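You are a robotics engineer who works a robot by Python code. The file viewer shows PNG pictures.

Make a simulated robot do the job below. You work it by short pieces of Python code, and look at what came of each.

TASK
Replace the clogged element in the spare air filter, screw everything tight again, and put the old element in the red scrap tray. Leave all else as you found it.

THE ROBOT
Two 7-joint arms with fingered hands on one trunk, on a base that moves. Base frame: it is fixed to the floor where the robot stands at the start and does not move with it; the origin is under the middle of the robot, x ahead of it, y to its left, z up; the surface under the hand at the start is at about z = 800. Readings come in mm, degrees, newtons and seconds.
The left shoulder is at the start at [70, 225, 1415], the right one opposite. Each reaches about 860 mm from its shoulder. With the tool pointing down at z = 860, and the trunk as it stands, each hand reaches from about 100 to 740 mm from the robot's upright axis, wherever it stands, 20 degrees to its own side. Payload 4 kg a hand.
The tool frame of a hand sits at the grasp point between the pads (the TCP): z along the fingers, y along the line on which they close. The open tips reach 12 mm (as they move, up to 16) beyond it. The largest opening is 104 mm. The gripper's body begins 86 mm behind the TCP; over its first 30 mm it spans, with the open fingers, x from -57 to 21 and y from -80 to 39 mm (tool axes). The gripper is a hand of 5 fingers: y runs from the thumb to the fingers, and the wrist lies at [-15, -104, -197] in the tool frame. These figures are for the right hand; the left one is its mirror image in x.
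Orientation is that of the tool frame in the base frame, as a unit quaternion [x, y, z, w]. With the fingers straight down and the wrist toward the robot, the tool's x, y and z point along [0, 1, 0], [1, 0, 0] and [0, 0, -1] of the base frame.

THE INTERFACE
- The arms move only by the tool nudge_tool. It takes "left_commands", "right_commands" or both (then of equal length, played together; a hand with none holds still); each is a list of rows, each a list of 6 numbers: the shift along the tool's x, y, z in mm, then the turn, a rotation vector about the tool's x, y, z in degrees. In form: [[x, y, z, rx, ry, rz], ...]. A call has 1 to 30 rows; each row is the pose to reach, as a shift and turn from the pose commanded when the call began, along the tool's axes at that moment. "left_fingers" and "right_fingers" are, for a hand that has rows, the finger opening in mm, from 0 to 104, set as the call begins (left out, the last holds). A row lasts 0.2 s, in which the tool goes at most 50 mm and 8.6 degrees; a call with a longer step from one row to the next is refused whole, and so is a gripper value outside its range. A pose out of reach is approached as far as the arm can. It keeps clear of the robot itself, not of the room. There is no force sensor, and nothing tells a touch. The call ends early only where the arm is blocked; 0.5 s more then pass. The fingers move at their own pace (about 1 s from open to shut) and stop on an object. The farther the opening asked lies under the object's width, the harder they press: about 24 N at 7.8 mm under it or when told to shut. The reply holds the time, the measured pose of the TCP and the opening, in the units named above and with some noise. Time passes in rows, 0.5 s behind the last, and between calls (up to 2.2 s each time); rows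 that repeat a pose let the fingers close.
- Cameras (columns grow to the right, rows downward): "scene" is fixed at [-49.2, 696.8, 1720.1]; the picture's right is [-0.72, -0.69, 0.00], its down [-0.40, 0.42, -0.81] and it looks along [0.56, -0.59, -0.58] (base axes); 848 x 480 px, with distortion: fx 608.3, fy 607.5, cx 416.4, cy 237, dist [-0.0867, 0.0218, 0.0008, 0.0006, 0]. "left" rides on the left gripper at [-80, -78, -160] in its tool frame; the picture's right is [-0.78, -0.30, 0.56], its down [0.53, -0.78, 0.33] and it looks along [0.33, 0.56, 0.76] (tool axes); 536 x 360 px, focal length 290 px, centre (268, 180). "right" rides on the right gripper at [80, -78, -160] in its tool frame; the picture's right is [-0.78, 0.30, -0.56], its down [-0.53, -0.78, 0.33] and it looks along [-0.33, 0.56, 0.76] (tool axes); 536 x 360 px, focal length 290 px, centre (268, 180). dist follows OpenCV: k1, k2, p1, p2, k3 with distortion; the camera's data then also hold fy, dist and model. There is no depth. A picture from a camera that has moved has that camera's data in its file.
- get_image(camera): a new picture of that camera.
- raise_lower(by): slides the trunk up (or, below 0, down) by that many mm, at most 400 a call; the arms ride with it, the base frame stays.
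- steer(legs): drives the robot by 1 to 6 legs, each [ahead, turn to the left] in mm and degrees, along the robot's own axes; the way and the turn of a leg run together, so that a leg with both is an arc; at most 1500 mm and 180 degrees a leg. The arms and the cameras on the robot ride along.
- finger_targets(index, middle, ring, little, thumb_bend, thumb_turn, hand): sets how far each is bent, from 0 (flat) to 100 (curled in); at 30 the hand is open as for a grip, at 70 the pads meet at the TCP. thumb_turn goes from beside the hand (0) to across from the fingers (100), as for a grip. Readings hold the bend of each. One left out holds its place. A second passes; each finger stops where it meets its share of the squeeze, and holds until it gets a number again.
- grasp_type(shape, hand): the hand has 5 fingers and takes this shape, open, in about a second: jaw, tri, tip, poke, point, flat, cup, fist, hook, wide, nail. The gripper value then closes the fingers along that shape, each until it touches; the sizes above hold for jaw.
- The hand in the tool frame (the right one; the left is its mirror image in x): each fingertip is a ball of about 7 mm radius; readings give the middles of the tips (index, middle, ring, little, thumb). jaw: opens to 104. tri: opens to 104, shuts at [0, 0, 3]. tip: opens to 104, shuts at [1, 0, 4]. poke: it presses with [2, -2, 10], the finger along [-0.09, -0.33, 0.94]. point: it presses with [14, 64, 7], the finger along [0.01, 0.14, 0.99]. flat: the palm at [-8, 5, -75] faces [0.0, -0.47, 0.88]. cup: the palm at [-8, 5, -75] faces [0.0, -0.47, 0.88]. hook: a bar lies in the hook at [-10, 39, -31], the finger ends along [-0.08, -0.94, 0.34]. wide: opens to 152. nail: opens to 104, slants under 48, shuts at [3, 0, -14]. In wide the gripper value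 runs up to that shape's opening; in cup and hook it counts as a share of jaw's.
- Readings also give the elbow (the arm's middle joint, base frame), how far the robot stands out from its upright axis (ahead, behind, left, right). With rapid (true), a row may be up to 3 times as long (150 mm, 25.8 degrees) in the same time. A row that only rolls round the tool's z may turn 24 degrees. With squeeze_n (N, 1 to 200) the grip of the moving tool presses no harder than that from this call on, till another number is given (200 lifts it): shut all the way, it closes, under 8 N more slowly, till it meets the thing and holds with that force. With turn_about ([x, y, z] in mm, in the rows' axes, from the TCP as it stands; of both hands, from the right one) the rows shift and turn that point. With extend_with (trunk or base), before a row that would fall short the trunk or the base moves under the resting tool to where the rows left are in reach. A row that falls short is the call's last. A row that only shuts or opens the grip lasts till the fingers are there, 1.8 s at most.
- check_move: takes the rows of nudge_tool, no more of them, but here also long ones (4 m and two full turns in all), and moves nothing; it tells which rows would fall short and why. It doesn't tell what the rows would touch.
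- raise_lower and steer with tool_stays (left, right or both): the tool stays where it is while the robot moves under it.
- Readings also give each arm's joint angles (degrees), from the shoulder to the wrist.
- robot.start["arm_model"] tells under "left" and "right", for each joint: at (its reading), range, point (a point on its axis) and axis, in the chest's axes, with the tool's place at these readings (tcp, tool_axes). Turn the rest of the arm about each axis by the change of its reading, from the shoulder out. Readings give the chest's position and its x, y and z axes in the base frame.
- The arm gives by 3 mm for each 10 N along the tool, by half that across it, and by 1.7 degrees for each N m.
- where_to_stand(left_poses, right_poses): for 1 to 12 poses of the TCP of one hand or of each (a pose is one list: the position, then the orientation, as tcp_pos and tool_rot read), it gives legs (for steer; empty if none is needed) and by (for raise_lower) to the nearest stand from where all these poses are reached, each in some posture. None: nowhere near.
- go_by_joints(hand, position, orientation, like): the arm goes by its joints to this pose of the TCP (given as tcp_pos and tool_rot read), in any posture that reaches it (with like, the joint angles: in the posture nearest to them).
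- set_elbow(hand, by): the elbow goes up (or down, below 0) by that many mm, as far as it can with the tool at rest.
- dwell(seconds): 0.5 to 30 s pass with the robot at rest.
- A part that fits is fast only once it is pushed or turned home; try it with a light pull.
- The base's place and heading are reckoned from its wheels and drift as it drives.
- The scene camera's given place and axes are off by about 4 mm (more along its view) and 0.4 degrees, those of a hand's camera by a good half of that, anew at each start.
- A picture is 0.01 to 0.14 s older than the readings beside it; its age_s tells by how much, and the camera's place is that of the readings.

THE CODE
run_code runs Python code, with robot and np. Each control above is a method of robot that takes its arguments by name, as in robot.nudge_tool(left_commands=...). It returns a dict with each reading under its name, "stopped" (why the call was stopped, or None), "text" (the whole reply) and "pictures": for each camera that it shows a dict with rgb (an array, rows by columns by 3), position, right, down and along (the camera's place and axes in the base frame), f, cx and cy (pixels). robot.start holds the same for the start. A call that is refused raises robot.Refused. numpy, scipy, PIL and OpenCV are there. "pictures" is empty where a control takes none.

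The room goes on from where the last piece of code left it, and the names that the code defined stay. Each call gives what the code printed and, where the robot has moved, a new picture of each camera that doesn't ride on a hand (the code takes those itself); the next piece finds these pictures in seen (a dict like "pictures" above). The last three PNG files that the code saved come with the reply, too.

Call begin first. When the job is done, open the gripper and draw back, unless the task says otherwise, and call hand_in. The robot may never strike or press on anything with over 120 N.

Request:
begin()

```text
The code runs in /workdir/runs/start0.
time_s: 0.0
left_tcp_pos: [554.9, 302.9, 1085.3]
left_tool_rot: [0.707, 0.707, -0.001, 0.0]
left_opening: 103.7
left_shape: jaw
left_bend: [30.0, 30.0, 30.0, 30.0, 30.0, 97.0]
left_fingertips: [[-5.5, 57.3, 2.4], [10.7, 59.2, 4.5], [27.6, 60.1, -0.9], [43.4, 56.7, -19.3], [0.3, -58.9, 2.4]]
left_joint angles: [20.1, 37.1, -14.3, 106.8, 29.8, -79.3, 21.7]
left_elbow: [179.3, 420.0, 1174.3]
right_tcp_pos: [574.0, -189.8, 1096.0]
right_tool_rot: [0.707, 0.707, 0.0, 0.0]
right_opening: 103.6
right_shape: jaw
right_bend: [30.0, 30.0, 30.0, 30.0, 30.0, 97.0]
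right_fingertips: [[5.7, 57.9, 3.1], [-10.7, 59.0, 3.8], [-28.6, 59.3, 0.3], [-42.8, 57.0, -18.3], [0.2, -58.8, 1.5]]
right_joint angles: [26.3, 18.6, -19.9, 106.1, 13.4, -89.3, 23.5]
right_elbow: [227.2, -326.6, 1142.8]
trunk travel left (down, up): [-910.0, 30.0]
robot x, y, heading: [-0.8, -1.6, -0.1]
stands out: [649.0, 270.0, 497.0, 393.0]
chest position: [0.4, 0.0, 1414.6]
chest axes: [[1.0, 0.0, -0.0002], [0.0, 1.0, -0.0001], [0.0002, 0.0001, 1.0]]
at 0 s; pictures: scene
```

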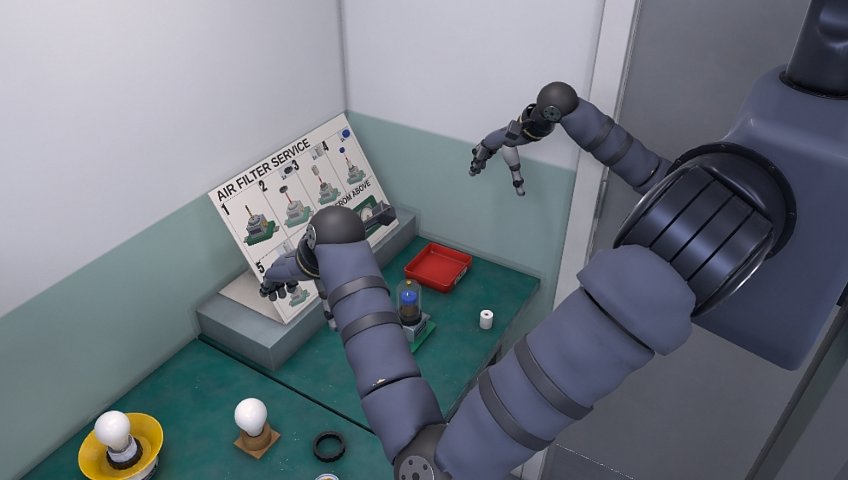

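```python
from PIL import Image
import json
print(robot.start.keys())
print(robot.start['arm_model'])
def save(p,name,scale=1):
    im=Image.fromarray(p['rgb'])
    if scale!=1: im=im.resize((int(im.width*scale),int(im.height*scale)),Image.LANCZOS)
    im.save(name)
for c in ['left','right']:
    r=robot.get_image(camera=c)
    p=r['pictures'][c]
    print({k:v for k,v in p.items() if k!='rgb'})
    save(p,c+'.png',2)
p=robot.start['pictures']['scene']
print({k:v for k,v in p.items() if k!='rgb'})
Image.fromarray(p['rgb'][90:390,180:560]).resize((1520,1200),Image.LANCZOS).save('sc.png')
```

```text
dict_keys(['stopped', 'text', 'time_s', 'left_tcp_pos', 'left_tool_rot', 'left_opening', 'left_shape', 'left_bend', 'left_fingertips', 'left_joint angles', 'left_elbow', 'right_tcp_pos', 'right_tool_rot', 'right_opening', 'right_shape', 'right_bend', 'right_fingertips', 'right_joint angles', 'right_elbow', 'trunk travel left (down, up)', 'robot x, y, heading', 'stands out', 'chest position', 'chest axes', 'pictures', 'arm_model'])
{'left': {'at': [20.11, 37.12, -14.34, 106.8, 29.75, -79.3, 21.72], 'range': [[-66.0, 170.0], [-23.0, 147.0], [-147.0, 147.0], [2.0, 144.0], [-164.0, 164.0], [-115.0, 115.0], [-172.0, 172.0]], 'point': [[69.8, 154.9, 0.1], [69.8, 224.9, 0.1], [96.9, 284.7, -74.0], [179.5, 420.1, -243.1], [273.7, 394.5, -216.6], [451.0, 317.9, -132.0], [484.1, 317.9, -176.0]], 'axis': [[0.0, -1.0, -0.0001], [0.939, 0.0, 0.3439], [-0.2742, -0.6036, 0.7487], [-0.0315, -0.7725, -0.6343], [-0.8409, 0.3635, -0.401], [-0.2954, -0.9291, -0.2227], [-0.6017, -0.0001, 0.7987]], 'slides': [False, False, False, False, False, False, False], 'tcp': [555.4, 302.9, -329.3], 'tool_axes': [[-0.0002, 1.0, -0.0001], [1.0, 0.0002, -0.0001], [-0.0001, -0.0001, -1.0]]}, 'right': {'at': [26.27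, 18.56, -19.88, 106.06, 13.35, -89.26, 23.45], 'range': [[-66.0, 170.0], [-23.0, 147.0], [-147.0, 147.0], [2.0, 144.0], [-164.0, 164.0], [-115.0, 115.0], [-172.0, 172.0]], 'point': [[69.8, -155.1, 0.1], [69.8, -225.1, 0.1], [111.3, -256.6, -84.1], [226.1, -323.7, -274.1], [312.5, -288.5, -234.9], [468.5, -204.7, -120.6], [501.6, -204.7, -164.6]], 'axis': [[0.0, -1.0, -0.0001], [-0.8967, 0.0, -0.4427], [0.4197, -0.3183, -0.85], [0.1724, -0.8915, 0.419], [0.7403, 0.3979, 0.5419], [0.3179, -0.9174, 0.2394], [0.6019, 0.0002, -0.7985]], 'slides': [False, False, False, False, False, False, False], 'tcp': [573.0, -189.6, -317.9], 'tool_axes': [[0.0, 1.0, 0.0002], [1.0, 0.0, 0.0002], [0.0002, 0.0002, -1.0]]}}
{'position': array([ 477.7,  222.9, 1243. ]), 'right': array([-0.2959, -0.7765, -0.5563]), 'down': array([-0.7773,  0.5342, -0.3323]), 'along': array([ 0.5553,  0.3342, -0.7617]), 'f': 289.9, 'cx': 268.0, 'cy': 180.0, 'age_s': 0.042}
{'position': array([ 494.3, -109.2, 1255. ]), 'right': array([ 0.2958, -0.7757,  0.5575]), 'down': array([-0.7769, -0.535 , -0.3322]), 'along': array([ 0.556 , -0.3348, -0.7609]), 'f': 289.9, 'cx': 268.0, 'cy': 180.0, 'age_s': 0.021}
{'position': array([ -49.2,  696.8, 1720.1]), 'right': array([-0.7213, -0.6927,  0.    ]), 'down': array([-0.4046,  0.4213, -0.8117]), 'along': array([ 0.5622, -0.5854, -0.5841]), 'f': 608.3, 'cx': 416.4, 'cy': 237.0, 'fy': 607.5, 'dist': array([-0.0867,  0.0218,  0.0008,  0.0006,  0.    ]), 'model': 'radial', 'age_s': 0.074}
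at 0 s; pictures: left.png, right.png, sc.png
```

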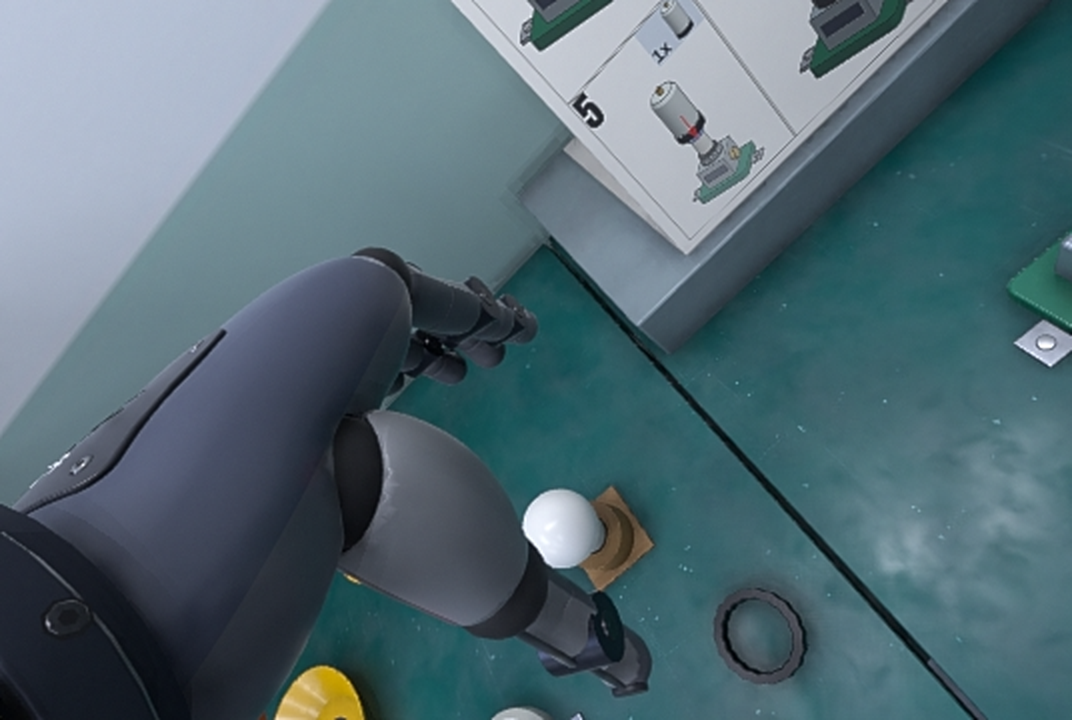

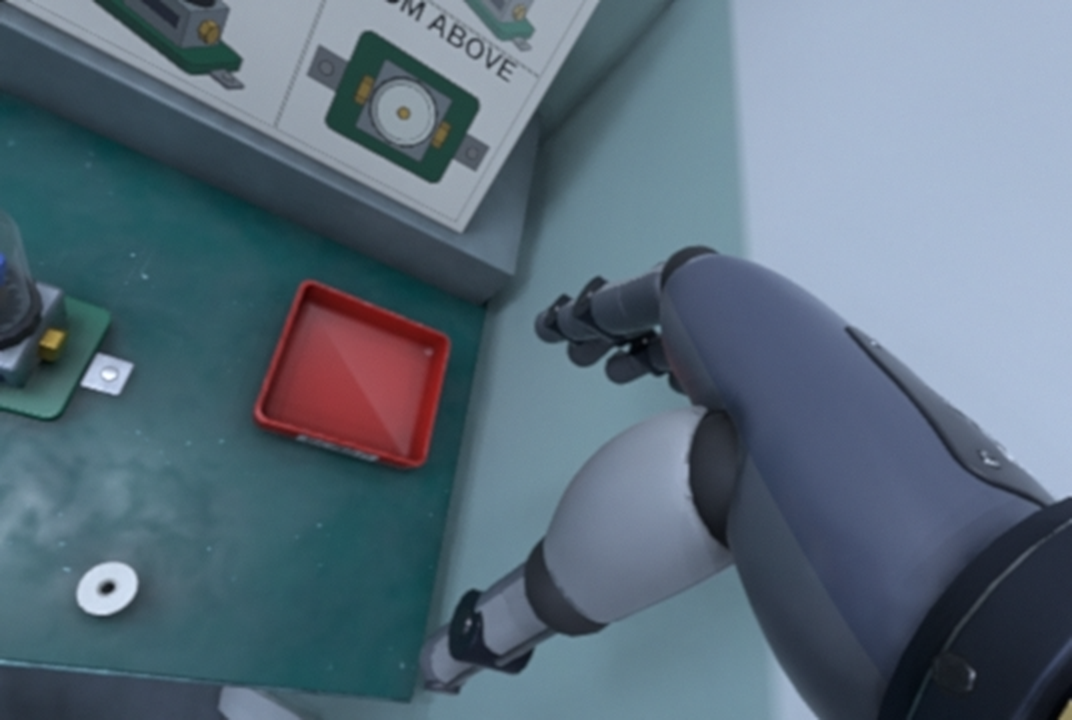

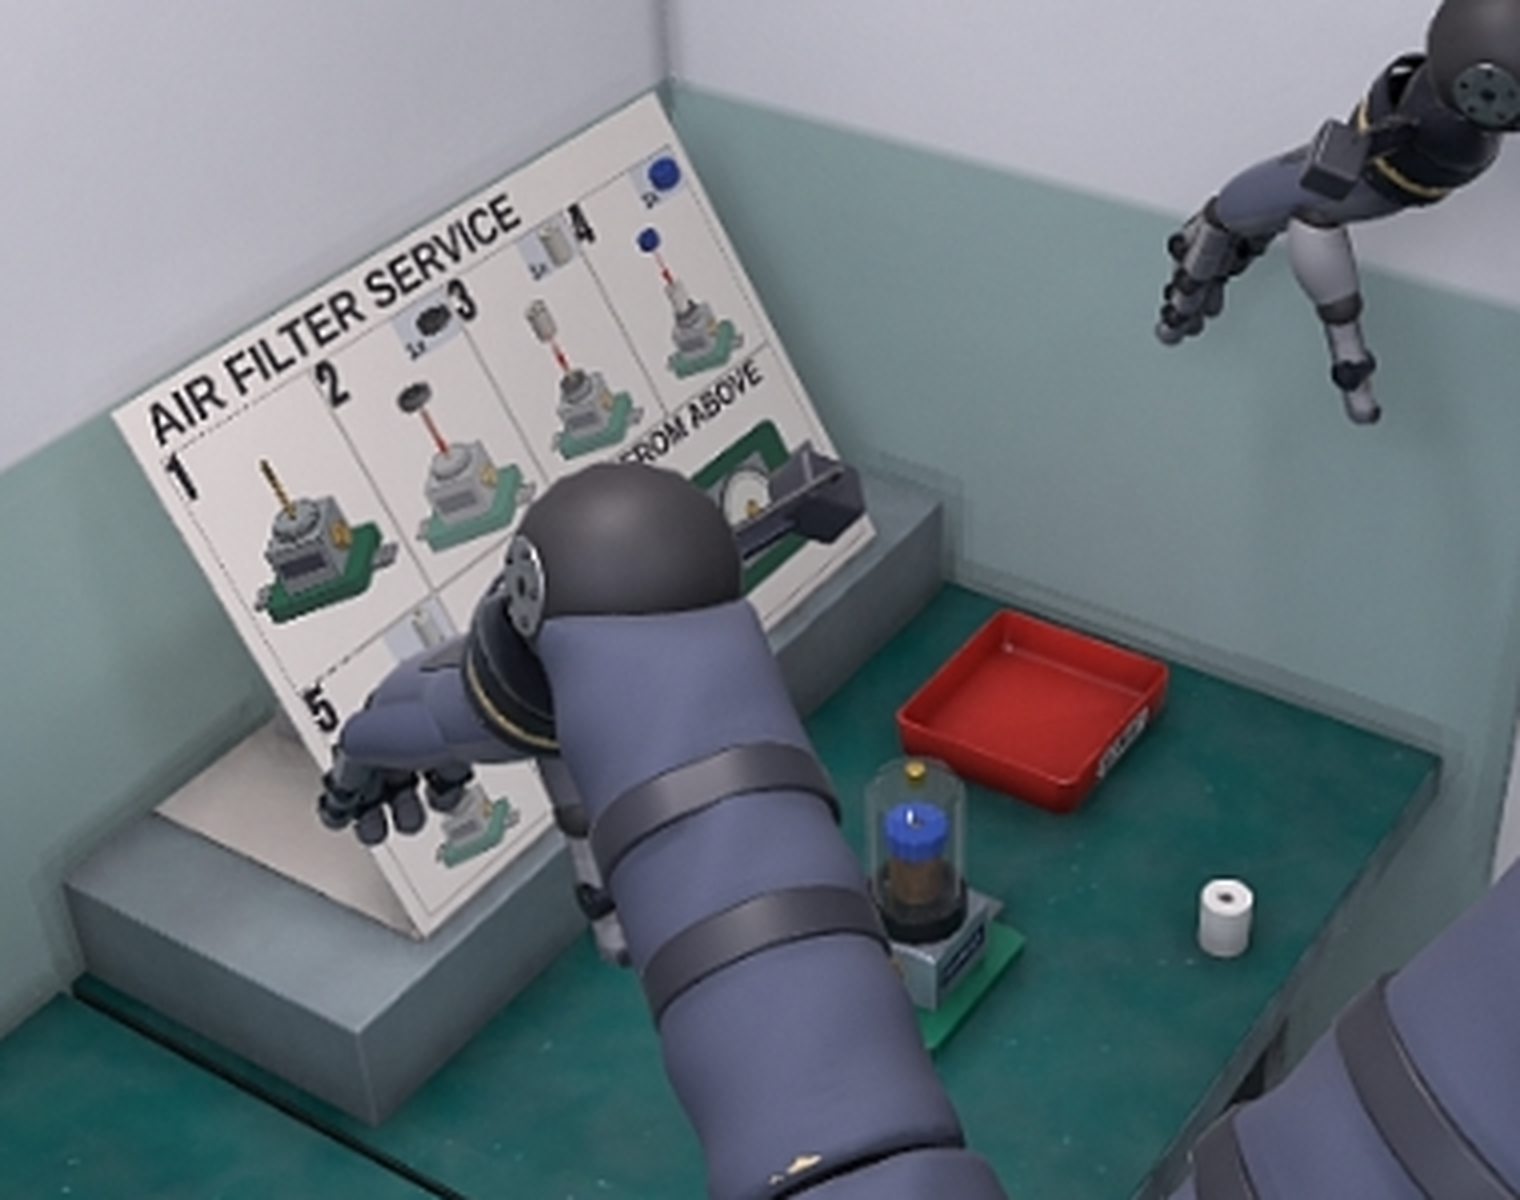

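```python
import cv2
from scipy.spatial.transform import Rotation as Rot, Slerp
np.set_printoptions(precision=1,suppress=True,linewidth=160)
S={'last':robot.start}
def upd(r):
    S['last']=r
    return r
def pose(h):
    r=S['last']; return np.array(r[h+'_tcp_pos'],float),Rot.from_quat(r[h+'_tool_rot'])
def ray(p,u,v):
    if 'dist' in p:
        K=np.array([[p['f'],0,p['cx']],[0,p.get('fy',p['f']),p['cy']],[0,0,1]])
        x,y=cv2.undistortPoints(np.array([[[u,v]]],float),K,np.array(p['dist'],float))[0,0]
    else:
        x=(u-p['cx'])/p['f']; y=(v-p['cy'])/p['f']
    d=np.array(p['along'])+x*np.array(p['right'])+y*np.array(p['down'])
    return np.array(p['position'],float),d/np.linalg.norm(d)
def onz(p,u,v,z):
    o,d=ray(p,u,v); return o+d*(z-o[2])/d[2]
def proj(p,X):
    X=np.atleast_2d(np.array(X,float))-np.array(p['position'])
    c=np.stack([X@p['right'],X@p['down'],X@p['along']],1)
    K=np.array([[p['f'],0,p['cx']],[0,p.get('fy',p['f']),p['cy']],[0,0,1]])
    uv,_=cv2.projectPoints(c,np.zeros(3),np.zeros(3),K,np.array(p.get('dist',np.zeros(5)),float))
    return uv[:,0]
def tri(obs):
    A=np.zeros((3,3));b=np.zeros(3);rs=[]
    for p,u,v in obs:
        o,d=ray(p,u,v);M=np.eye(3)-np.outer(d,d);A+=M;b+=M@o;rs.append((o,M))
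    X=np.linalg.solve(A,b)
    return X,[round(float(np.linalg.norm(M@(X-o))),1) for o,M in rs]
def pic(c):
    r=robot.get_image(camera=c); 
    if 'left_tcp_pos' in r: upd(r)
    return r['pictures'][c]
def crop(p,name,u0,v0,u1,v1,s=4,grid=True):
    from PIL import ImageDraw
    im=Image.fromarray(p['rgb']).crop((u0,v0,u1,v1)).resize((int((u1-u0)*s),int((v1-v0)*s)),Image.BICUBIC)
    if grid:
        d=ImageDraw.Draw(im)
        st=10 if s>=5 else 20
        for u in range((u0//st+1)*st,u1,st):
            x=(u-u0+.5)*s; d.line([(x,0),(x,8)],fill=(255,255,0)); d.text((x+2,8),str(u),fill=(255,255,0))
        for v in range((v0//st+1)*st,v1,st):
            y=(v-v0+.5)*s; d.line([(0,y),(8,y)],fill=(255,255,0)); d.text((10,y-5),str(v),fill=(255,255,0))
    im.save(name)
sc0=robot.start['pictures']['scene']
L0=pic('left');R0=pic('right')
print(S['last'].keys())
print('new el top',tri([(sc0,180+1226/4,90+897/4),(R0,107/2,588/2)]))
print('tray corner',tri([(sc0,180+1002/4,90+612/4),(R0,447/2,335/2)]))
print('tray corner',tri([(sc0,180+897/4,90+715/4),(R0,305/2,283/2)]))
print('table corner',tri([(sc0,180+1440/4,90+760/4),(R0,412/2,700/2)]))
for z in [900,920,940,960]: print(onz(sc0,180+916/4,90+772/4,z))
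print('bolt R',onz(R0,108/2,374/2,803),'bolt L',onz(L0,1046/2,343/2,803))
print('placard',onz(sc0,180+420/4,90+938/4,860), tri([(sc0,180+420/4,90+938/4),(L0,688/2,254/2)]))
```

```text
dict_keys(['stopped', 'text', 'time_s', 'left_tcp_pos', 'left_tool_rot', 'left_opening', 'left_shape', 'left_bend', 'left_fingertips', 'left_joint angles', 'left_elbow', 'right_tcp_pos', 'right_tool_rot', 'right_opening', 'right_shape', 'right_bend', 'right_fingertips', 'right_joint angles', 'right_elbow', 'trunk travel left (down, up)', 'robot x, y, heading', 'stands out', 'chest position', 'chest axes', 'pictures', 'arm_model'])
new el top (array([505.6, -99.2, 826.1]), [1.1, 1.1])
tray corner (array([ 775.1, -209.9,  821.7]), [2.2, 2.2])
tray corner (array([743.2, -88.2, 825. ]), [0.9, 0.9])
table corner (array([ 511.7, -318.1,  786.9]), [1.8, 1.8])
[637.2   4.4 900. ]
[620.5  21.3 920. ]
[603.7  38.2 940. ]
[587.   55.1 960. ]
bolt R [616.4 -23.1 803. ] bolt L [590.4  93.7 803. ]
placard [760.3 238.5 860. ] (array([759.8, 238.1, 859.2]), [1.0, 1.0])
at 0 s; pictures: none, as the robot has not moved
```

```python
CMD={h:pose(h) for h in ['left','right']}
R_DOWN=Rot.from_matrix(np.array([[0,1,0],[1,0,0],[0,0,-1]]).T)
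def Rz(a): return Rot.from_euler('z',a,degrees=True)
def yawR(a): return Rz(a)*R_DOWN
def rel(h,P,R):
    P0,R0_=CMD[h]
    return list(R0_.inv().apply(np.array(P)-P0))+list((R0_.inv()*R).as_rotvec(degrees=True))
def interp(P0,R0_,P,R,step=40,astep=7,nmin=1):
    P=np.array(P,float)
    rv=(R0_.inv()*R).as_rotvec()
    n=max(nmin,int(np.ceil(np.linalg.norm(P-P0)/step-1e-6)),int(np.ceil(np.degrees(np.linalg.norm(rv))/astep-1e-6)))
    return [(P0+(P-P0)*i/n,R0_*Rot.from_rotvec(rv*i/n)) for i in range(1,n+1)]
def report(h,r=None):
    P,R=pose(h);Pc,Rc=CMD[h]
    r=S['last']
    print(h,'t',r['time_s'],'P',P,'err',P-Pc,'rot err',(R*Rc.inv()).as_rotvec(degrees=True),'open',r[h+'_opening'],'J',r[h+'_joint angles'],'stopped',r['stopped'])
def play(h,poses,fingers=None,quiet=False,**kw):
    r=None
    for i in range(0,len(poses),30):
        ch=poses[i:i+30]
        rows=[[float(x) for x in rel(h,P,R)] for P,R in ch]
        a={h+'_commands':rows}
        if fingers is not None: a[h+'_fingers']=fingers
        a.update(kw)
        r=upd(robot.nudge_tool(**a))
        CMD[h]=(np.array(ch[-1][0],float),ch[-1][1])
        if r['stopped']:
            print('STOPPED',r['text']); report(h); CMD[h]=pose(h); return r
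    if not quiet: report(h)
    return r
def move(h,P=None,R=None,fingers=None,step=40,astep=7,hold=0,quiet=False,**kw):
    P0,R0_=CMD[h]
    if P is None:P=P0
    if R is None:R=R0_
    ps=interp(P0,R0_,P,R,step,astep)
    ps+= [ps[-1]]*hold
    return play(h,ps,fingers,quiet,**kw)
def check(h,poses):
    rows=[[float(x) for x in rel(h,P,R)] for P,R in poses]
    r=robot.check_move(**{h+'_commands':rows})
    return r['text']
CAM={'left':(np.array([-80,-78,-160.]),np.array([[-0.78,-0.30,0.56],[0.53,-0.78,0.33],[0.33,0.56,0.76]])),
     'right':(np.array([80,-78,-160.]),np.array([[-0.78,0.30,-0.56],[-0.53,-0.78,0.33],[-0.33,0.56,0.76]]))}
print(check('left',[(np.array([560,120,1120.]),yawR(-45))]))
print(check('left',[(np.array([560,140,1120.]),Rot.from_euler('y',-15,degrees=True)*yawR(-45))]))
print(check('right',[(np.array([520,-230,1096.]),yawR(30))]))
```

```text
every row is in reach
left fingertips at the last pose, as now bent (base frame): [[597.0, 75.0, 1117.0], [610.0, 86.0, 1116.0], [623.0, 97.0, 1120.0], [631.0, 110.0, 1139.0], [519.0, 162.0, 1118.0]]
every row is in reach
left fingertips at the last pose, as now bent (base frame): [[597.0, 95.0, 1127.0], [610.0, 106.0, 1129.0], [621.0, 117.0, 1136.0], [624.0, 130.0, 1157.0], [521.0, 182.0, 1107.0]]
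every row is in reach
right fingertips at the last pose, as now bent (base frame): [[566.0, -196.0, 1094.0], [576.0, -210.0, 1093.0], [584.0, -225.0, 1097.0], [590.0, -238.0, 1116.0], [468.0, -259.0, 1095.0]]
at 0 s; pictures: scene
```

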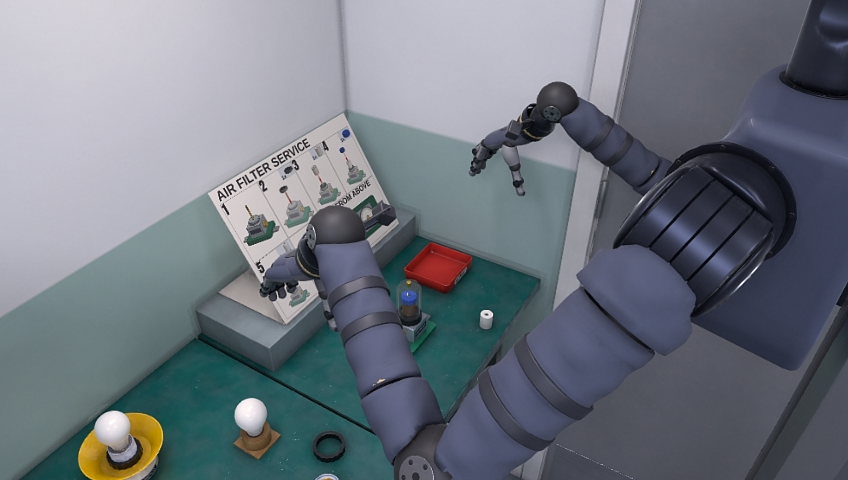

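```python
move('left',[600,170,1090],Rot.from_euler('y',-12,degrees=True)*yawR(-50))
L1=pic('left');save(L1,'left.png',2.5)
print({k:v for k,v in L1.items() if k!='rgb'})
```

```text
left t 2.2 P [ 599.7  169.8 1089.1] err [-0.3 -0.2 -0.9] rot err [ 0.  -0.3 -0.3] open 103.7 J [32.7, 32.6, -29.5, 95.8, 52.7, -63.5, -24.6] stopped None
{'position': array([ 456.9,  178.4, 1220.4]), 'right': array([-0.6, -0.3, -0.7]), 'down': array([-0. ,  0.9, -0.3]), 'along': array([ 0.8, -0.2, -0.6]), 'f': 289.9, 'cx': 268.0, 'cy': 180.0, 'age_s': 0.031}
at 2 s; pictures: scene, left.png
```

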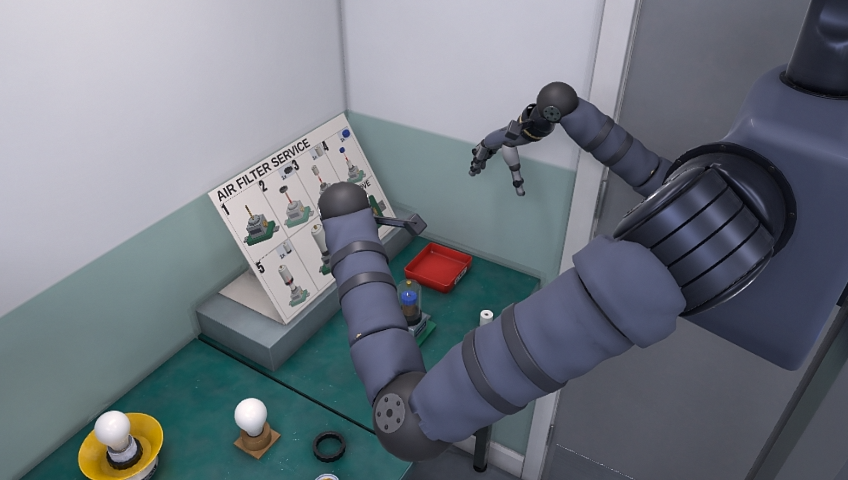

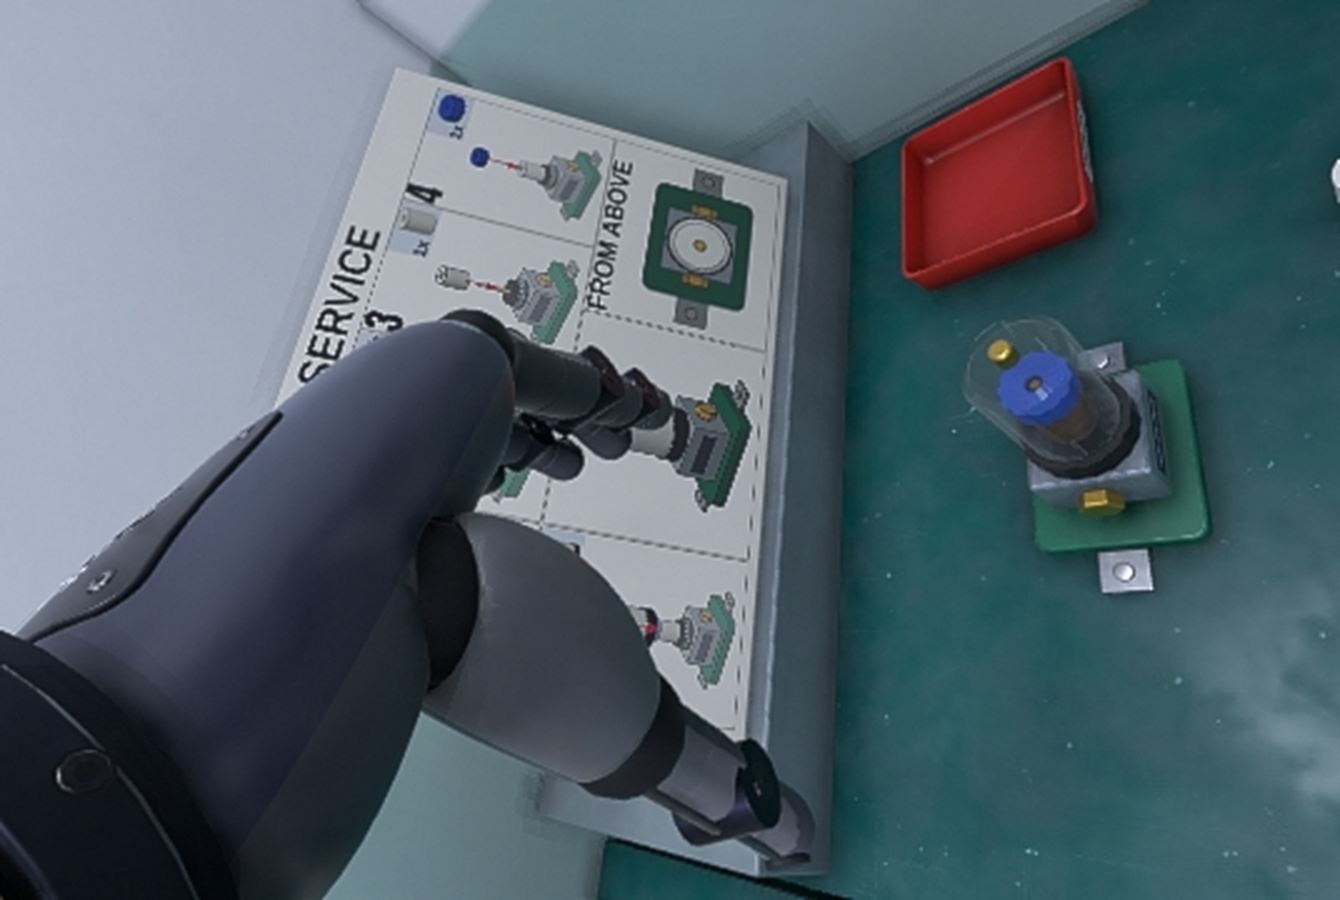

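```python
print('drain',tri([(sc0,180+916/4-.5,90+770/4-.5),(L1,999/2.5-.5,349/2.5-.5)]))
print('nut top',tri([(sc0,180+916/4-.5,90+820/4-.5),(L1,1036/2.5-.5,383/2.5-.5)]))
print('boltL',tri([(L0,1046/2-.5,343/2-.5),(L1,1124/2.5-.5,571/2.5-.5)]))
print('boltR',tri([(R0,108/2-.5,374/2-.5),(L1,1104/2.5-.5,359/2.5-.5)]))
print('plac top R',tri([(sc0,180+655/4-.5,90+92/4-.5),(L1,396/2.5-.5,69/2.5-.5)]))
move('left',[640,250,1090],Rot.from_euler('y',-15,degrees=True)*yawR(-25))
L2=pic('left');Image.fromarray(L2['rgb']).resize((1608,1080),Image.LANCZOS).rotate(-60,expand=True,resample=Image.BICUBIC).save('left.png')
```

```text
drain (array([611.4,  28. , 932. ]), [2.7, 2.7])
nut top (array([604.4,  34.6, 907.1]), [3.3, 3.3])
boltL (array([594.2,  89.9, 788.3]), [0.8, 0.8])
boltR (array([612.4, -24.4, 812.5]), [1.7, 1.7])
plac top R (array([ 977.3, -129.8, 1136.6]), [2.0, 2.0])
left t 3.6 P [ 641.1  249.9 1090.3] err [ 1.1 -0.1  0.3] rot err [-0.1 -0.2  0. ] open 103.7 J [28.1, 33.2, -20.9, 93.2, 39.6, -56.9, -6.8] stopped None
at 4 s; pictures: scene, left.png
```

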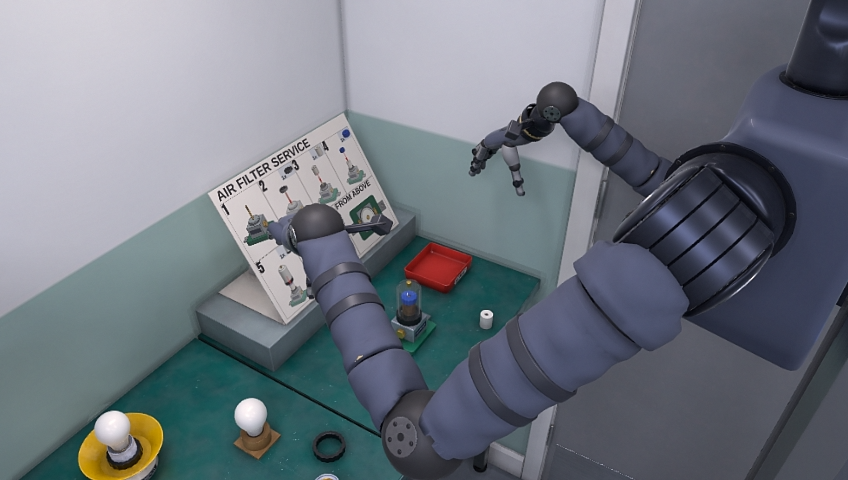

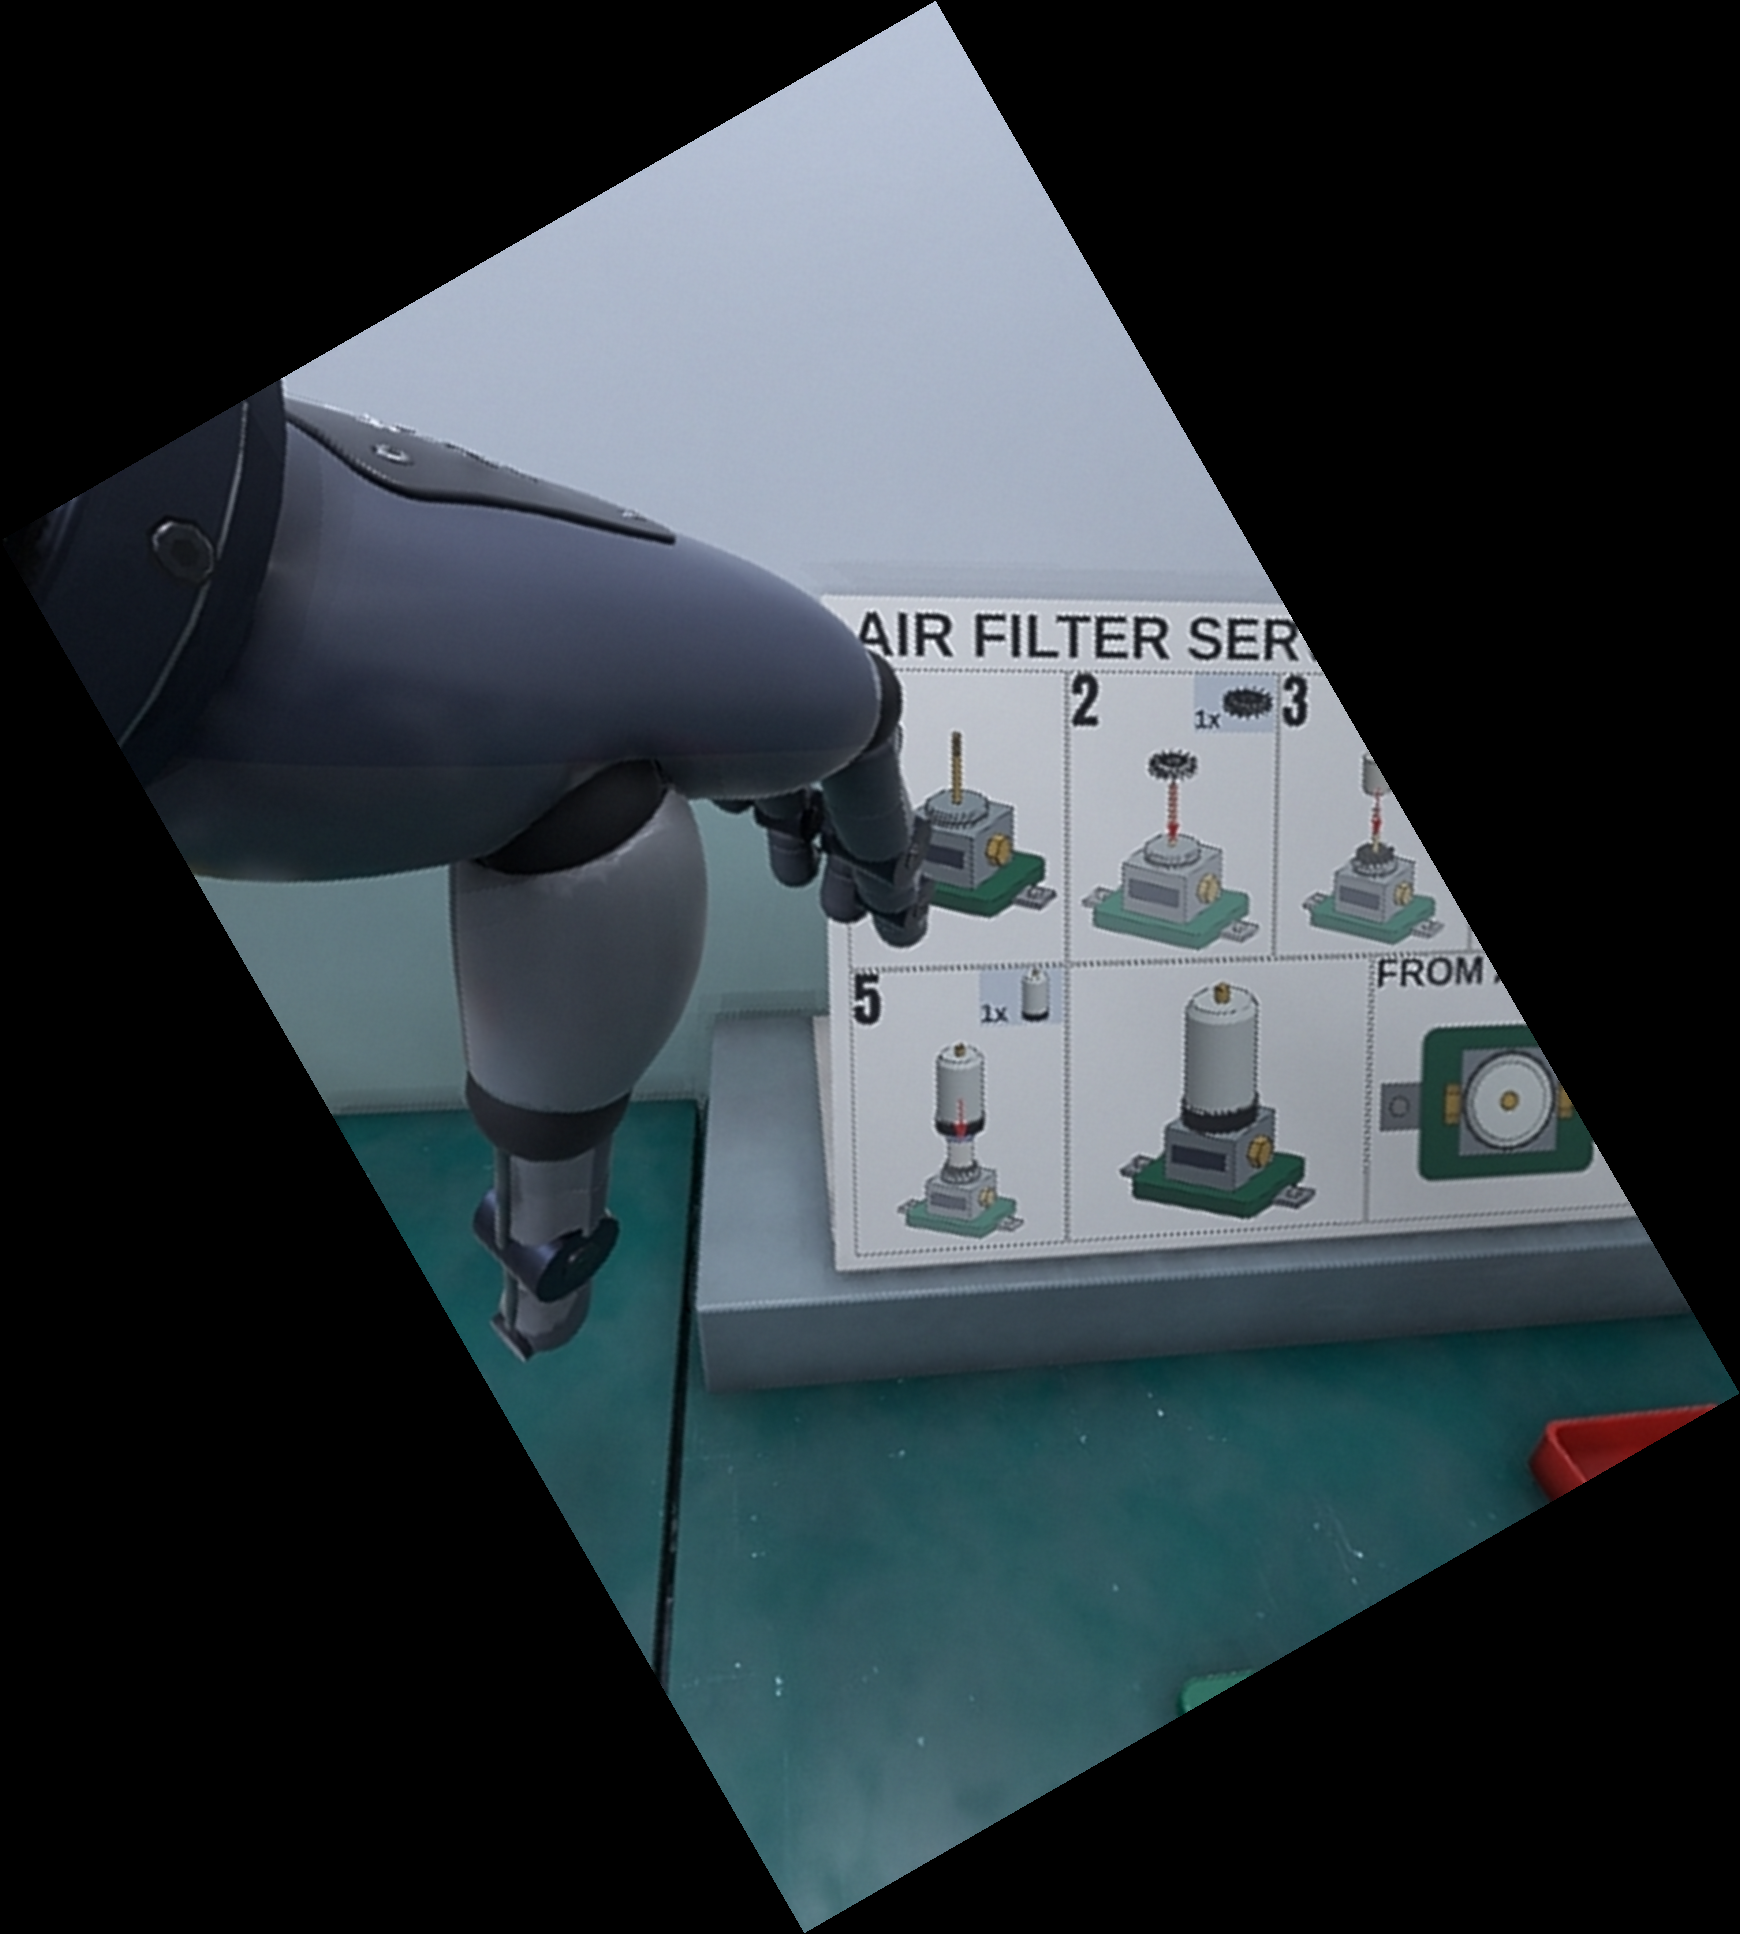

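```python
from scipy.optimize import least_squares
AM=robot.start['arm_model']
def fk(h,q):
    m=AM[h];Rm=np.eye(3);t=np.zeros(3);pts=[]
    for i in range(7):
        p=np.array(m['point'][i]);a=np.array(m['axis'][i]);a=a/np.linalg.norm(a)
        pts.append(Rm@p+t)
        Ri=Rot.from_rotvec(a*np.radians(q[i]-m['at'][i])).as_matrix()
        t=Rm@(p-Ri@p)+t;Rm=Rm@Ri
    return Rm@np.array(m['tcp'])+t,Rot.from_matrix(Rm@np.array(m['tool_axes']).T),pts
def ik(h,P,R,chest,q0=None):
    m=AM[h];lo,hi=np.array(m['range']).T
    if q0 is None:q0=np.array(m['at'])
    q0=np.clip(q0,lo+3.1,hi-3.1)
    def f(q):
        p,r,_=fk(h,q)
        return np.r_[p+chest-P,(r*R.inv()).as_rotvec(degrees=True)*3,0.01*(q-q0)]
    s=least_squares(f,q0,bounds=(lo+3,hi-3))
    return s.x,np.linalg.norm(s.fun[:6])
for zc in [1415,1330,1250]:
  for zt in [880,1020]:
    print('chest',zc,'z',zt)
    for y in [-60,-40,-20,20,60,80,100,120]:
        q,e=ik('right',np.array([607,31,zt]),yawR(y),np.array([0,0,zc]))
        print('  ',y,q,round(e,1))
for nm,(u,v),z in [('bulb',(250,412),880),('bulb base',(257,442),790),('ring',(329,446),795),('bulb2',(112,428),900),('can',(326,478),830),('edge',(413,463),790),('edge',(500,345),790),('shelf',(272,371),790),('shelf',(416,236),790)]:
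    print(nm,onz(sc0,u,v,z))
```

```text
chest 1415 z 880
   -60 [ 53.8 -20.  -89.9  19.2  28.1 -71.3 119.1] 23.0
   -40 [ 52.6 -20.  -88.3  18.5  21.6 -64.4 104. ] 2.4
   -20 [ 36.1 -14.9 -41.1  39.4 -22.4 -60.3  72.1] 0.0
   20 [ 31.7  -6.4 -36.2  51.    3.3 -45.   17.2] 0.0
   60 [ 39.7  -8.3 -23.5  35.2  39.3 -48.9 -53.9] 0.0
   80 [ 53.8 -13.1  -7.    7.2  40.8 -51.5 -88.4] 5.7
   100 [  55.1  -12.3  -22.7    7.2   54.9  -58.4 -103.2] 26.0
   120 [  56.7  -12.2  -41.8    7.2   69.4  -64.2 -116.7] 45.2
chest 1415 z 1020
   -60 [ 51.1 -20.  -46.5  40.8 -11.5 -99.  101.8] 0.0
   -40 [ 40.6 -16.9 -38.8  57.6 -22.9 -92.4  78.3] 0.0
   -20 [ 36.  -11.7 -38.6  68.4 -17.9 -84.4  59.1] 0.0
   20 [ 34.4  -2.6 -36.3  76.3   7.4 -70.2  17.8] 0.0
   60 [ 40.   -1.1 -30.3  66.   38.  -70.  -32.9] 0.0
   80 [ 45.3  -4.8 -24.3  53.8  45.2 -77.3 -59. ] 0.0
   100 [ 54.5 -10.  -17.4  34.3  45.3 -84.4 -84.2] 0.0
   120 [  68.2  -14.7  -11.     7.2   40.8  -84.3 -109.5] 9.9
chest 1330 z 880
   -60 [ 60.5 -20.  -84.9  25.6  28.8 -86.1 115.5] 0.5
   -40 [ 39.8 -17.6 -39.9  47.9 -23.2 -83.9  83.3] 0.0
   -20 [ 34.3 -12.1 -39.3  60.2 -19.6 -76.   62.9] 0.0
   20 [ 32.1  -3.3 -36.6  68.7   5.7 -61.1  17.6] 0.0
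   60 [ 38.2  -2.7 -29.7  57.5  38.1 -62.4 -38.7] 0.0
   80 [ 44.6  -7.  -21.9  43.3  44.  -70.3 -66.6] 0.0
   100 [ 62.2 -13.7  -5.4   7.7  37.5 -71.4 -97.9] 1.1
   120 [  63.4  -13.8  -19.7    7.2   48.4  -77.1 -112.4] 21.5
chest 1330 z 1020
   -60 [  53.3  -20.   -41.    52.4  -15.7 -110.8   94. ] 0.0
   -40 [  45.1  -17.3  -37.2   66.6  -21.8 -103.6   72.3] 0.0
   -20 [ 41.3 -12.3 -37.4  76.5 -15.3 -96.2  54.6] 0.0
   20 [ 40.1  -2.9 -35.   84.   10.1 -82.8  18.2] 0.0
   60 [ 45.   -0.6 -29.4  74.2  38.8 -80.8 -26.5] 0.0
   80 [ 49.5  -3.6 -24.7  63.2  46.9 -86.8 -50.3] 0.0
   100 [ 56.5  -7.8 -20.2  47.6  49.2 -94.2 -73.6] 0.0
   120 [  69.3  -13.9  -12.    20.5   42.8  -97.9 -100.1] 0.0
chest 1250 z 880
   -60 [  50.9  -20.   -43.7   45.2  -14.2 -102.8   98.9] 0.0
   -40 [ 41.5 -16.9 -38.3  60.9 -22.6 -95.9  76.3] 0.0
   -20 [ 37.2 -11.7 -38.3  71.3 -17.1 -88.1  57.6] 0.0
   20 [ 35.8  -2.5 -36.   79.    8.1 -74.   17.9] 0.0
   60 [ 41.2  -0.8 -30.2  68.9  38.1 -73.3 -30.8] 0.0
   80 [ 46.2  -4.2 -24.7  57.2  45.7 -80.2 -56.1] 0.0
   100 [ 54.4  -9.  -18.9  39.5  46.7 -87.6 -80.6] 0.0
   120 [  70.4  -15.    -8.5    7.2   38.9  -87.3 -108.2] 5.5
chest 1250 z 1020
   -60 [  82.1   -8.4  -83.    56.8   46.6 -112.   117.4] 0.0
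   -40 [  69.7   -4.3  -66.    70.3   22.9 -112.    93.5] 0.0
   -20 [  48.8  -13.6  -35.7   80.   -12.7 -105.9   51.5] 0.0
   20 [ 47.5  -4.4 -33.   87.3  13.  -93.2  18.6] 0.0
   60 [ 51.7  -1.6 -27.4  77.7  40.3 -89.9 -22. ] 0.0
   80 [ 55.8  -4.  -23.3  67.   48.5 -94.7 -44.3] 0.0
   100 [  62.    -7.8  -19.4   52.4   51.6 -101.5  -66.7] 0.0
   120 [  71.9  -12.8  -14.5   30.7   48.1 -106.8  -91.2] 0.0
bulb [610.  420.2 880. ]
bulb base [615.  419.9 790. ]
ring [512.7 335.9 795. ]
bulb2 [728.8 607.8 900. ]
can [447.5 392.6 830. ]
edge [383.9 254.5 790. ]
edge [449.1 -76.2 790. ]
shelf [735.3 300.6 790. ]
shelf [ 849.9 -237.9  790. ]
at 4 s; pictures: none, as the robot has not moved
```

```python
def campose(h,C,T,uv,roll):
    c,M=CAM[h]
    M=Rot.from_matrix(M).as_matrix()
    d_t=M.T@np.array([(uv[0]-268)/290,(uv[1]-180)/290,1]);d_t/=np.linalg.norm(d_t)
    d=np.array(T,float)-C;d/=np.linalg.norm(d)
    R,_=Rot.align_vectors([d,[0,0,-1]],[d_t,[0,0,1]],weights=[1e4,1])
    R=Rot.from_rotvec(d*np.radians(roll))*R
    return np.array(C)-R.apply(c),R
def handpts(h,P,R,fist=False):
    if fist: pts=[(x,y,z) for x in(-58,28) for y in(-52,41) for z in(-100,-12)]
    else: pts=[(x,y,z) for x in(-58,24) for y in(-68,74) for z in(-60,11)]
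    pts+=[(x,y,-116) for x in(-57,21) for y in(-80,39)]
    pts=np.array(pts,float)
    if h=='left':pts[:,0]*=-1
    return P+R.apply(pts)
F=np.array([607,31.])
ch=np.array([0,0,1295.])
for az,dist,zc in [(110,260,960),(120,260,940),(135,260,930),(150,250,920),(100,280,980)]:
  C=np.r_[F+dist*np.array([np.cos(np.radians(az)),np.sin(np.radians(az))]),zc]
  for uv in [(400,150),(330,90)]:
    for roll in [-90,-60,-30,0,30,60]:
        P,R=campose('left',C,[607,31,865],uv,roll)
        q,e=ik('left',P,R,ch)
        hp=handpts('left',P,R,True);_,_,pts=fk('left',q)
        if e<1 and hp[:,2].min()>815: print(az,uv,roll,'P',P,'q',q,'minz',hp[:,2].min().round(),'dF',np.linalg.norm(hp[:,:2]-F,axis=1).min().round(),'wr',pts[5]+ch,'el',pts[3]+ch)
```

```text
110 (400, 150) 0 P [656.8 159.6 886.3] q [ 42.3   8.4  16.1  30.7  77.2 -78.3 -98.9] minz 854.0 dF 105.0 wr [583.8 357.7 960.1] el [ 303.2  278.5 1067.2]
110 (400, 150) 30 P [658.3 142.8 930.9] q [  38.3    7.6   10.7   46.2   80.4  -82.5 -116.4] minz 896.0 dF 82.0 wr [ 586.9  341.5 1004.7] el [ 287.6  272.4 1051. ]
110 (400, 150) 60 P [637.  120.8 967.4] q [  32.1    8.4    4.7   63.3   83.1  -84.9 -134. ] minz 933.0 dF 64.0 wr [ 567.1  319.7 1042.1] el [ 260.   274.8 1029.3]
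110 (330, 90) 0 P [641.5 169.7 851.9] q [ 41.8  10.4   4.1  35.1  70.5 -76.8 -97.3] minz 839.0 dF 102.0 wr [593.6 345.6 981.6] el [ 300.9  286.1 1066.8]
110 (330, 90) 30 P [661.9 159.9 896.1] q [  36.    11.8   -1.9   53.6   74.   -73.8 -113.5] minz 874.0 dF 94.0 wr [ 584.1  325.1 1025.4] el [ 275.9  291.9 1045.5]
110 (330, 90) 60 P [658.4 140.9 941.7] q [  29.3   14.3   -6.7   70.9   76.7  -69.2 -131.9] minz 920.0 dF 79.0 wr [ 553.   301.9 1055.8] el [ 243.9  304.3 1025.5]
120 (400, 150) 0 P [636.1 162.1 877.3] q [ 27.9   5.1  17.8  51.2  82.5 -71.3 -92.9] minz 842.0 dF 104.0 wr [527.5 348.6 936.3] el [ 240.   260.2 1013.9]
120 (400, 150) 30 P [638.9 148.6 922.9] q [  26.1    5.4   13.1   62.1   83.8  -74.2 -112.5] minz 885.0 dF 82.0 wr [531.8 335.9 981.9] el [ 231.6  260.8 1009. ]
120 (400, 150) 60 P [620.5 125.5 960.3] q [ 44.5  44.  -66.7  75.6 -16.2  36.9  18.4] minz 922.0 dF 65.0 wr [ 514.7  313.3 1020.2] el [ 250.5  441.1 1122.2]
120 (330, 90) 0 P [620.5 167.4 842. ] q [ 27.7  10.2   4.8  54.1  75.5 -68.7 -89.1] minz 826.0 dF 97.0 wr [538.5 339.7 958.7] el [ 238.4  285.  1017.2]
120 (330, 90) 30 P [640.7 164.  887.2] q [  24.5   12.6   -1.2   67.6   76.3  -63.6 -106.9] minz 861.0 dF 91.0 wr [ 531.2  320.5 1003.5] el [ 221.5  296.3 1010.2]
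120 (330, 90) 60 P [638.9 147.4 933.9] q [  19.6   16.1   -7.4   81.7   77.1  -56.5 -125.7] minz 909.0 dF 78.0 wr [ 503.5  294.2 1034.7] el [ 195.2  313.9 1002.4]
135 (400, 150) 0 P [602.7 163.7 873.1] q [ 25.1  40.2 -53.4  73.2  12.4  23.4  39.6] minz 836.0 dF 103.0 wr [448.1 317.1 924.4] el [ 191.9  425.6 1062.5]
135 (400, 150) 30 P [607.8 152.5 919.2] q [ 27.5  43.6 -53.9  81.8   4.3  20.6  20.8] minz 879.0 dF 82.0 wr [454.4 307.  970.5] el [ 195.7  440.8 1078.7]
135 (400, 150) 60 P [595.  126.4 956.9] q [ 29.7  46.6 -56.6  92.   -4.6  15.    2.4] minz 917.0 dF 66.0 wr [ 442.7  281.8 1009.1] el [ 197.8  453.3 1093.2]
135 (330, 90) 0 P [587.2 163.8 837.3] q [ 11.3  10.7   1.4  75.6  76.  -50.9 -76.3] minz 819.0 dF 95.0 wr [460.5 311.9 947.2] el [152.7 286.9 981.2]
135 (330, 90) 30 P [606.4 166.9 883. ] q [ 11.   19.4 -10.5  85.8  74.4 -40.  -89.4] minz 855.0 dF 90.0 wr [457.2 292.7 992.5] el [149.  331.2 992.2]
135 (330, 90) 60 P [607.8 151.6 930.2] q [ 34.4  47.7 -63.1  96.2   5.6  -6.1 -12.8] minz 903.0 dF 78.0 wr [ 436.5  260.8 1024. ] el [ 210.  457. 1106.]
150 (400, 150) 0 P [578.5 152.3 867.8] q [  4.6  27.8 -28.9  85.   18.8  10.3  14.9] minz 829.0 dF 96.0 wr [388.3 261.2 912.9] el [ 111.3  370.4 1001.2]
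150 (400, 150) 30 P [585.2 143.4 914.1] q [  6.9  31.5 -31.   93.2   7.9   5.4  -0. ] minz 873.0 dF 75.0 wr [395.8 253.7 959.2] el [ 121.1  388.6 1012.5]
150 (400, 150) 60 P [578.6 115.4 952.2] q [ 10.3  34.6 -37.  101.3  -5.3  -1.9 -12.9] minz 911.0 dF 57.0 wr [390.2 226.8 998.1] el [ 135.3  402.6 1024.1]
150 (330, 90) 30 P [581.  156.5 877.7] q [ 11.2  34.4 -36.7  96.3   7.3 -14.6  -2.6] minz 849.0 dF 81.0 wr [401.7 240.8 981.6] el [ 139.5  401.7 1024.6]
150 (330, 90) 60 P [585.1 142.8 925.2] q [ 14.   35.3 -42.2 103.9 -12.4 -23.4 -11.3] minz 897.0 dF 69.0 wr [ 389.2  205.2 1013.3] el [ 151.4  404.4 1029.8]
100 (400, 150) 30 P [673.2 153.1 944.1] q [  60.9   10.9   16.4    7.9   67.9  -89.5 -133.8] minz 911.0 dF 100.0 wr [ 636.8  357.8 1026.7] el [ 361.4  292.8 1154.9]
100 (400, 150) 60 P [648.7 133.8 980.1] q [  43.9    9.7    4.9   46.8   80.5  -96.  -140.8] minz 947.0 dF 84.0 wr [ 614.9  338.8 1063. ] el [ 309.6  282.4 1075. ]
100 (330, 90) 30 P [679.5 170.7 909.9] q [  50.4   11.     0.6   32.    69.3  -83.3 -126. ] minz 890.0 dF 113.0 wr [ 632.5  341.7 1046.3] el [ 332.   288.1 1103.9]
100 (330, 90) 60 P [673.  150.8 954.9] q [  39.3   13.4   -4.5   57.6   76.3  -81.7 -140.9] minz 936.0 dF 99.0 wr [ 598.1  323.2 1076.3] el [ 288.8  299.9 1059.1]
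at 4 s; pictures: none, as the robot has not moved
```

```python
def sync():
    for h in CMD: CMD[h]=pose(h)
move('left',[560,250,1090],yawR(-50))
r=upd(robot.grasp_type(shape='fist',hand='left'))
r=upd(robot.raise_lower(by=-120,tool_stays='both'));print(r['text'])
sync()
def obs_pose(az,dist,zc,uv,roll,T=(607,31,865)):
    C=np.r_[F+dist*np.array([np.cos(np.radians(az)),np.sin(np.radians(az))]),zc]
    return campose('left',C,T,uv,roll)
ch=np.array(S['last']['chest position'])
for a in [(125,280,1060,(420,160),0),(125,280,930,(420,160),5)]:
    P,R=obs_pose(*a)
    q,e=ik('left',P,R,ch);hp=handpts('left',P,R,True);_,_,pts=fk('left',q)
    print('P',P,'q',q,'minz',hp[:,2].min().round(),'dF',np.linalg.norm(hp[:,:2]-F,axis=1).min().round(),'wr',pts[5]+ch,'el',pts[3]+ch)
    print(check('left',[(P,R)]))
```

```text
left t 5.1 P [ 560.8  250.1 1090. ] err [0.8 0.1 0. ] rot err [ 0.  -0.1  0.1] open 103.6 J [32.0, 41.4, -24.6, 93.7, 66.9, -73.8, -28.1] stopped None
time_s: 9.0
left_tcp_pos: [560.9, 249.6, 1090.4]
left_tool_rot: [0.939, 0.344, 0.0, 0.002]
left_opening: 0.0
left_shape: fist
left_bend: [100.0, 100.0, 100.0, 100.0, 85.0, 85.0]
left_fingertips: [[-5.8, -4.9, -57.3], [9.9, -6.8, -57.0], [25.2, -9.7, -62.9], [36.7, -10.7, -66.8], [-19.9, 18.1, -18.6]]
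left_joint angles: [44.3, 42.6, -22.3, 98.2, 71.5, -87.4, -19.9]
left_elbow: [255.1, 442.3, 1130.8]
right_tcp_pos: [574.0, -190.0, 1096.5]
right_tool_rot: [0.707, 0.707, 0.0, 0.0]
right_opening: 103.6
right_shape: jaw
right_bend: [30.0, 30.0, 30.0, 30.0, 30.0, 97.0]
right_fingertips: [[5.7, 57.9, 3.1], [-10.7, 59.0, 3.8], [-28.6, 59.3, 0.3], [-42.8, 57.0, -18.3], [0.2, -58.8, 1.5]]
right_joint angles: [40.2, 17.2, -17.5, 110.3, 18.2, -107.3, 23.0]
right_elbow: [285.9, -318.3, 1066.3]
trunk travel left (down, up): [-790.0, 150.0]
robot x, y, heading: [-0.8, -1.6, -0.1]
stands out: [649.0, 270.0, 522.0, 384.0]
chest position: [0.4, 0.6, 1296.1]
chest axes: [[1.0, 0.0, -0.0002], [0.0, 1.0, -0.0001], [0.0002, 0.0001, 1.0]]
P [600.1 208.6 951.5] q [ 16.7  21.4   0.3  87.6  72.8 -59.5 -48.1] minz 929.0 dF 140.0 wr [ 482.2  359.3 1067.4] el [ 177.6  345.8 1007.6]
every row is in reach
left fingertips at the last pose, as now bent (base frame): [[576.0, 231.0, 998.0], [585.0, 244.0, 996.0], [592.0, 259.0, 998.0], [599.0, 269.0, 1000.0], [593.0, 193.0, 979.0]]
P [619.7 182.2 885.9] q [ 32.5  38.7 -57.4  59.8   3.2  40.4  51.1] minz 846.0 dF 124.0 wr [485.8 357.8 921.8] el [ 223.   418.9 1075.9]
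every row is in reach
left fingertips at the last pose, as now bent (base frame): [[585.0, 217.0, 917.0], [596.0, 228.0, 914.0], [603.0, 243.0, 913.0], [610.0, 254.0, 915.0], [604.0, 175.0, 913.0]]
at 9 s; pictures: scene
```

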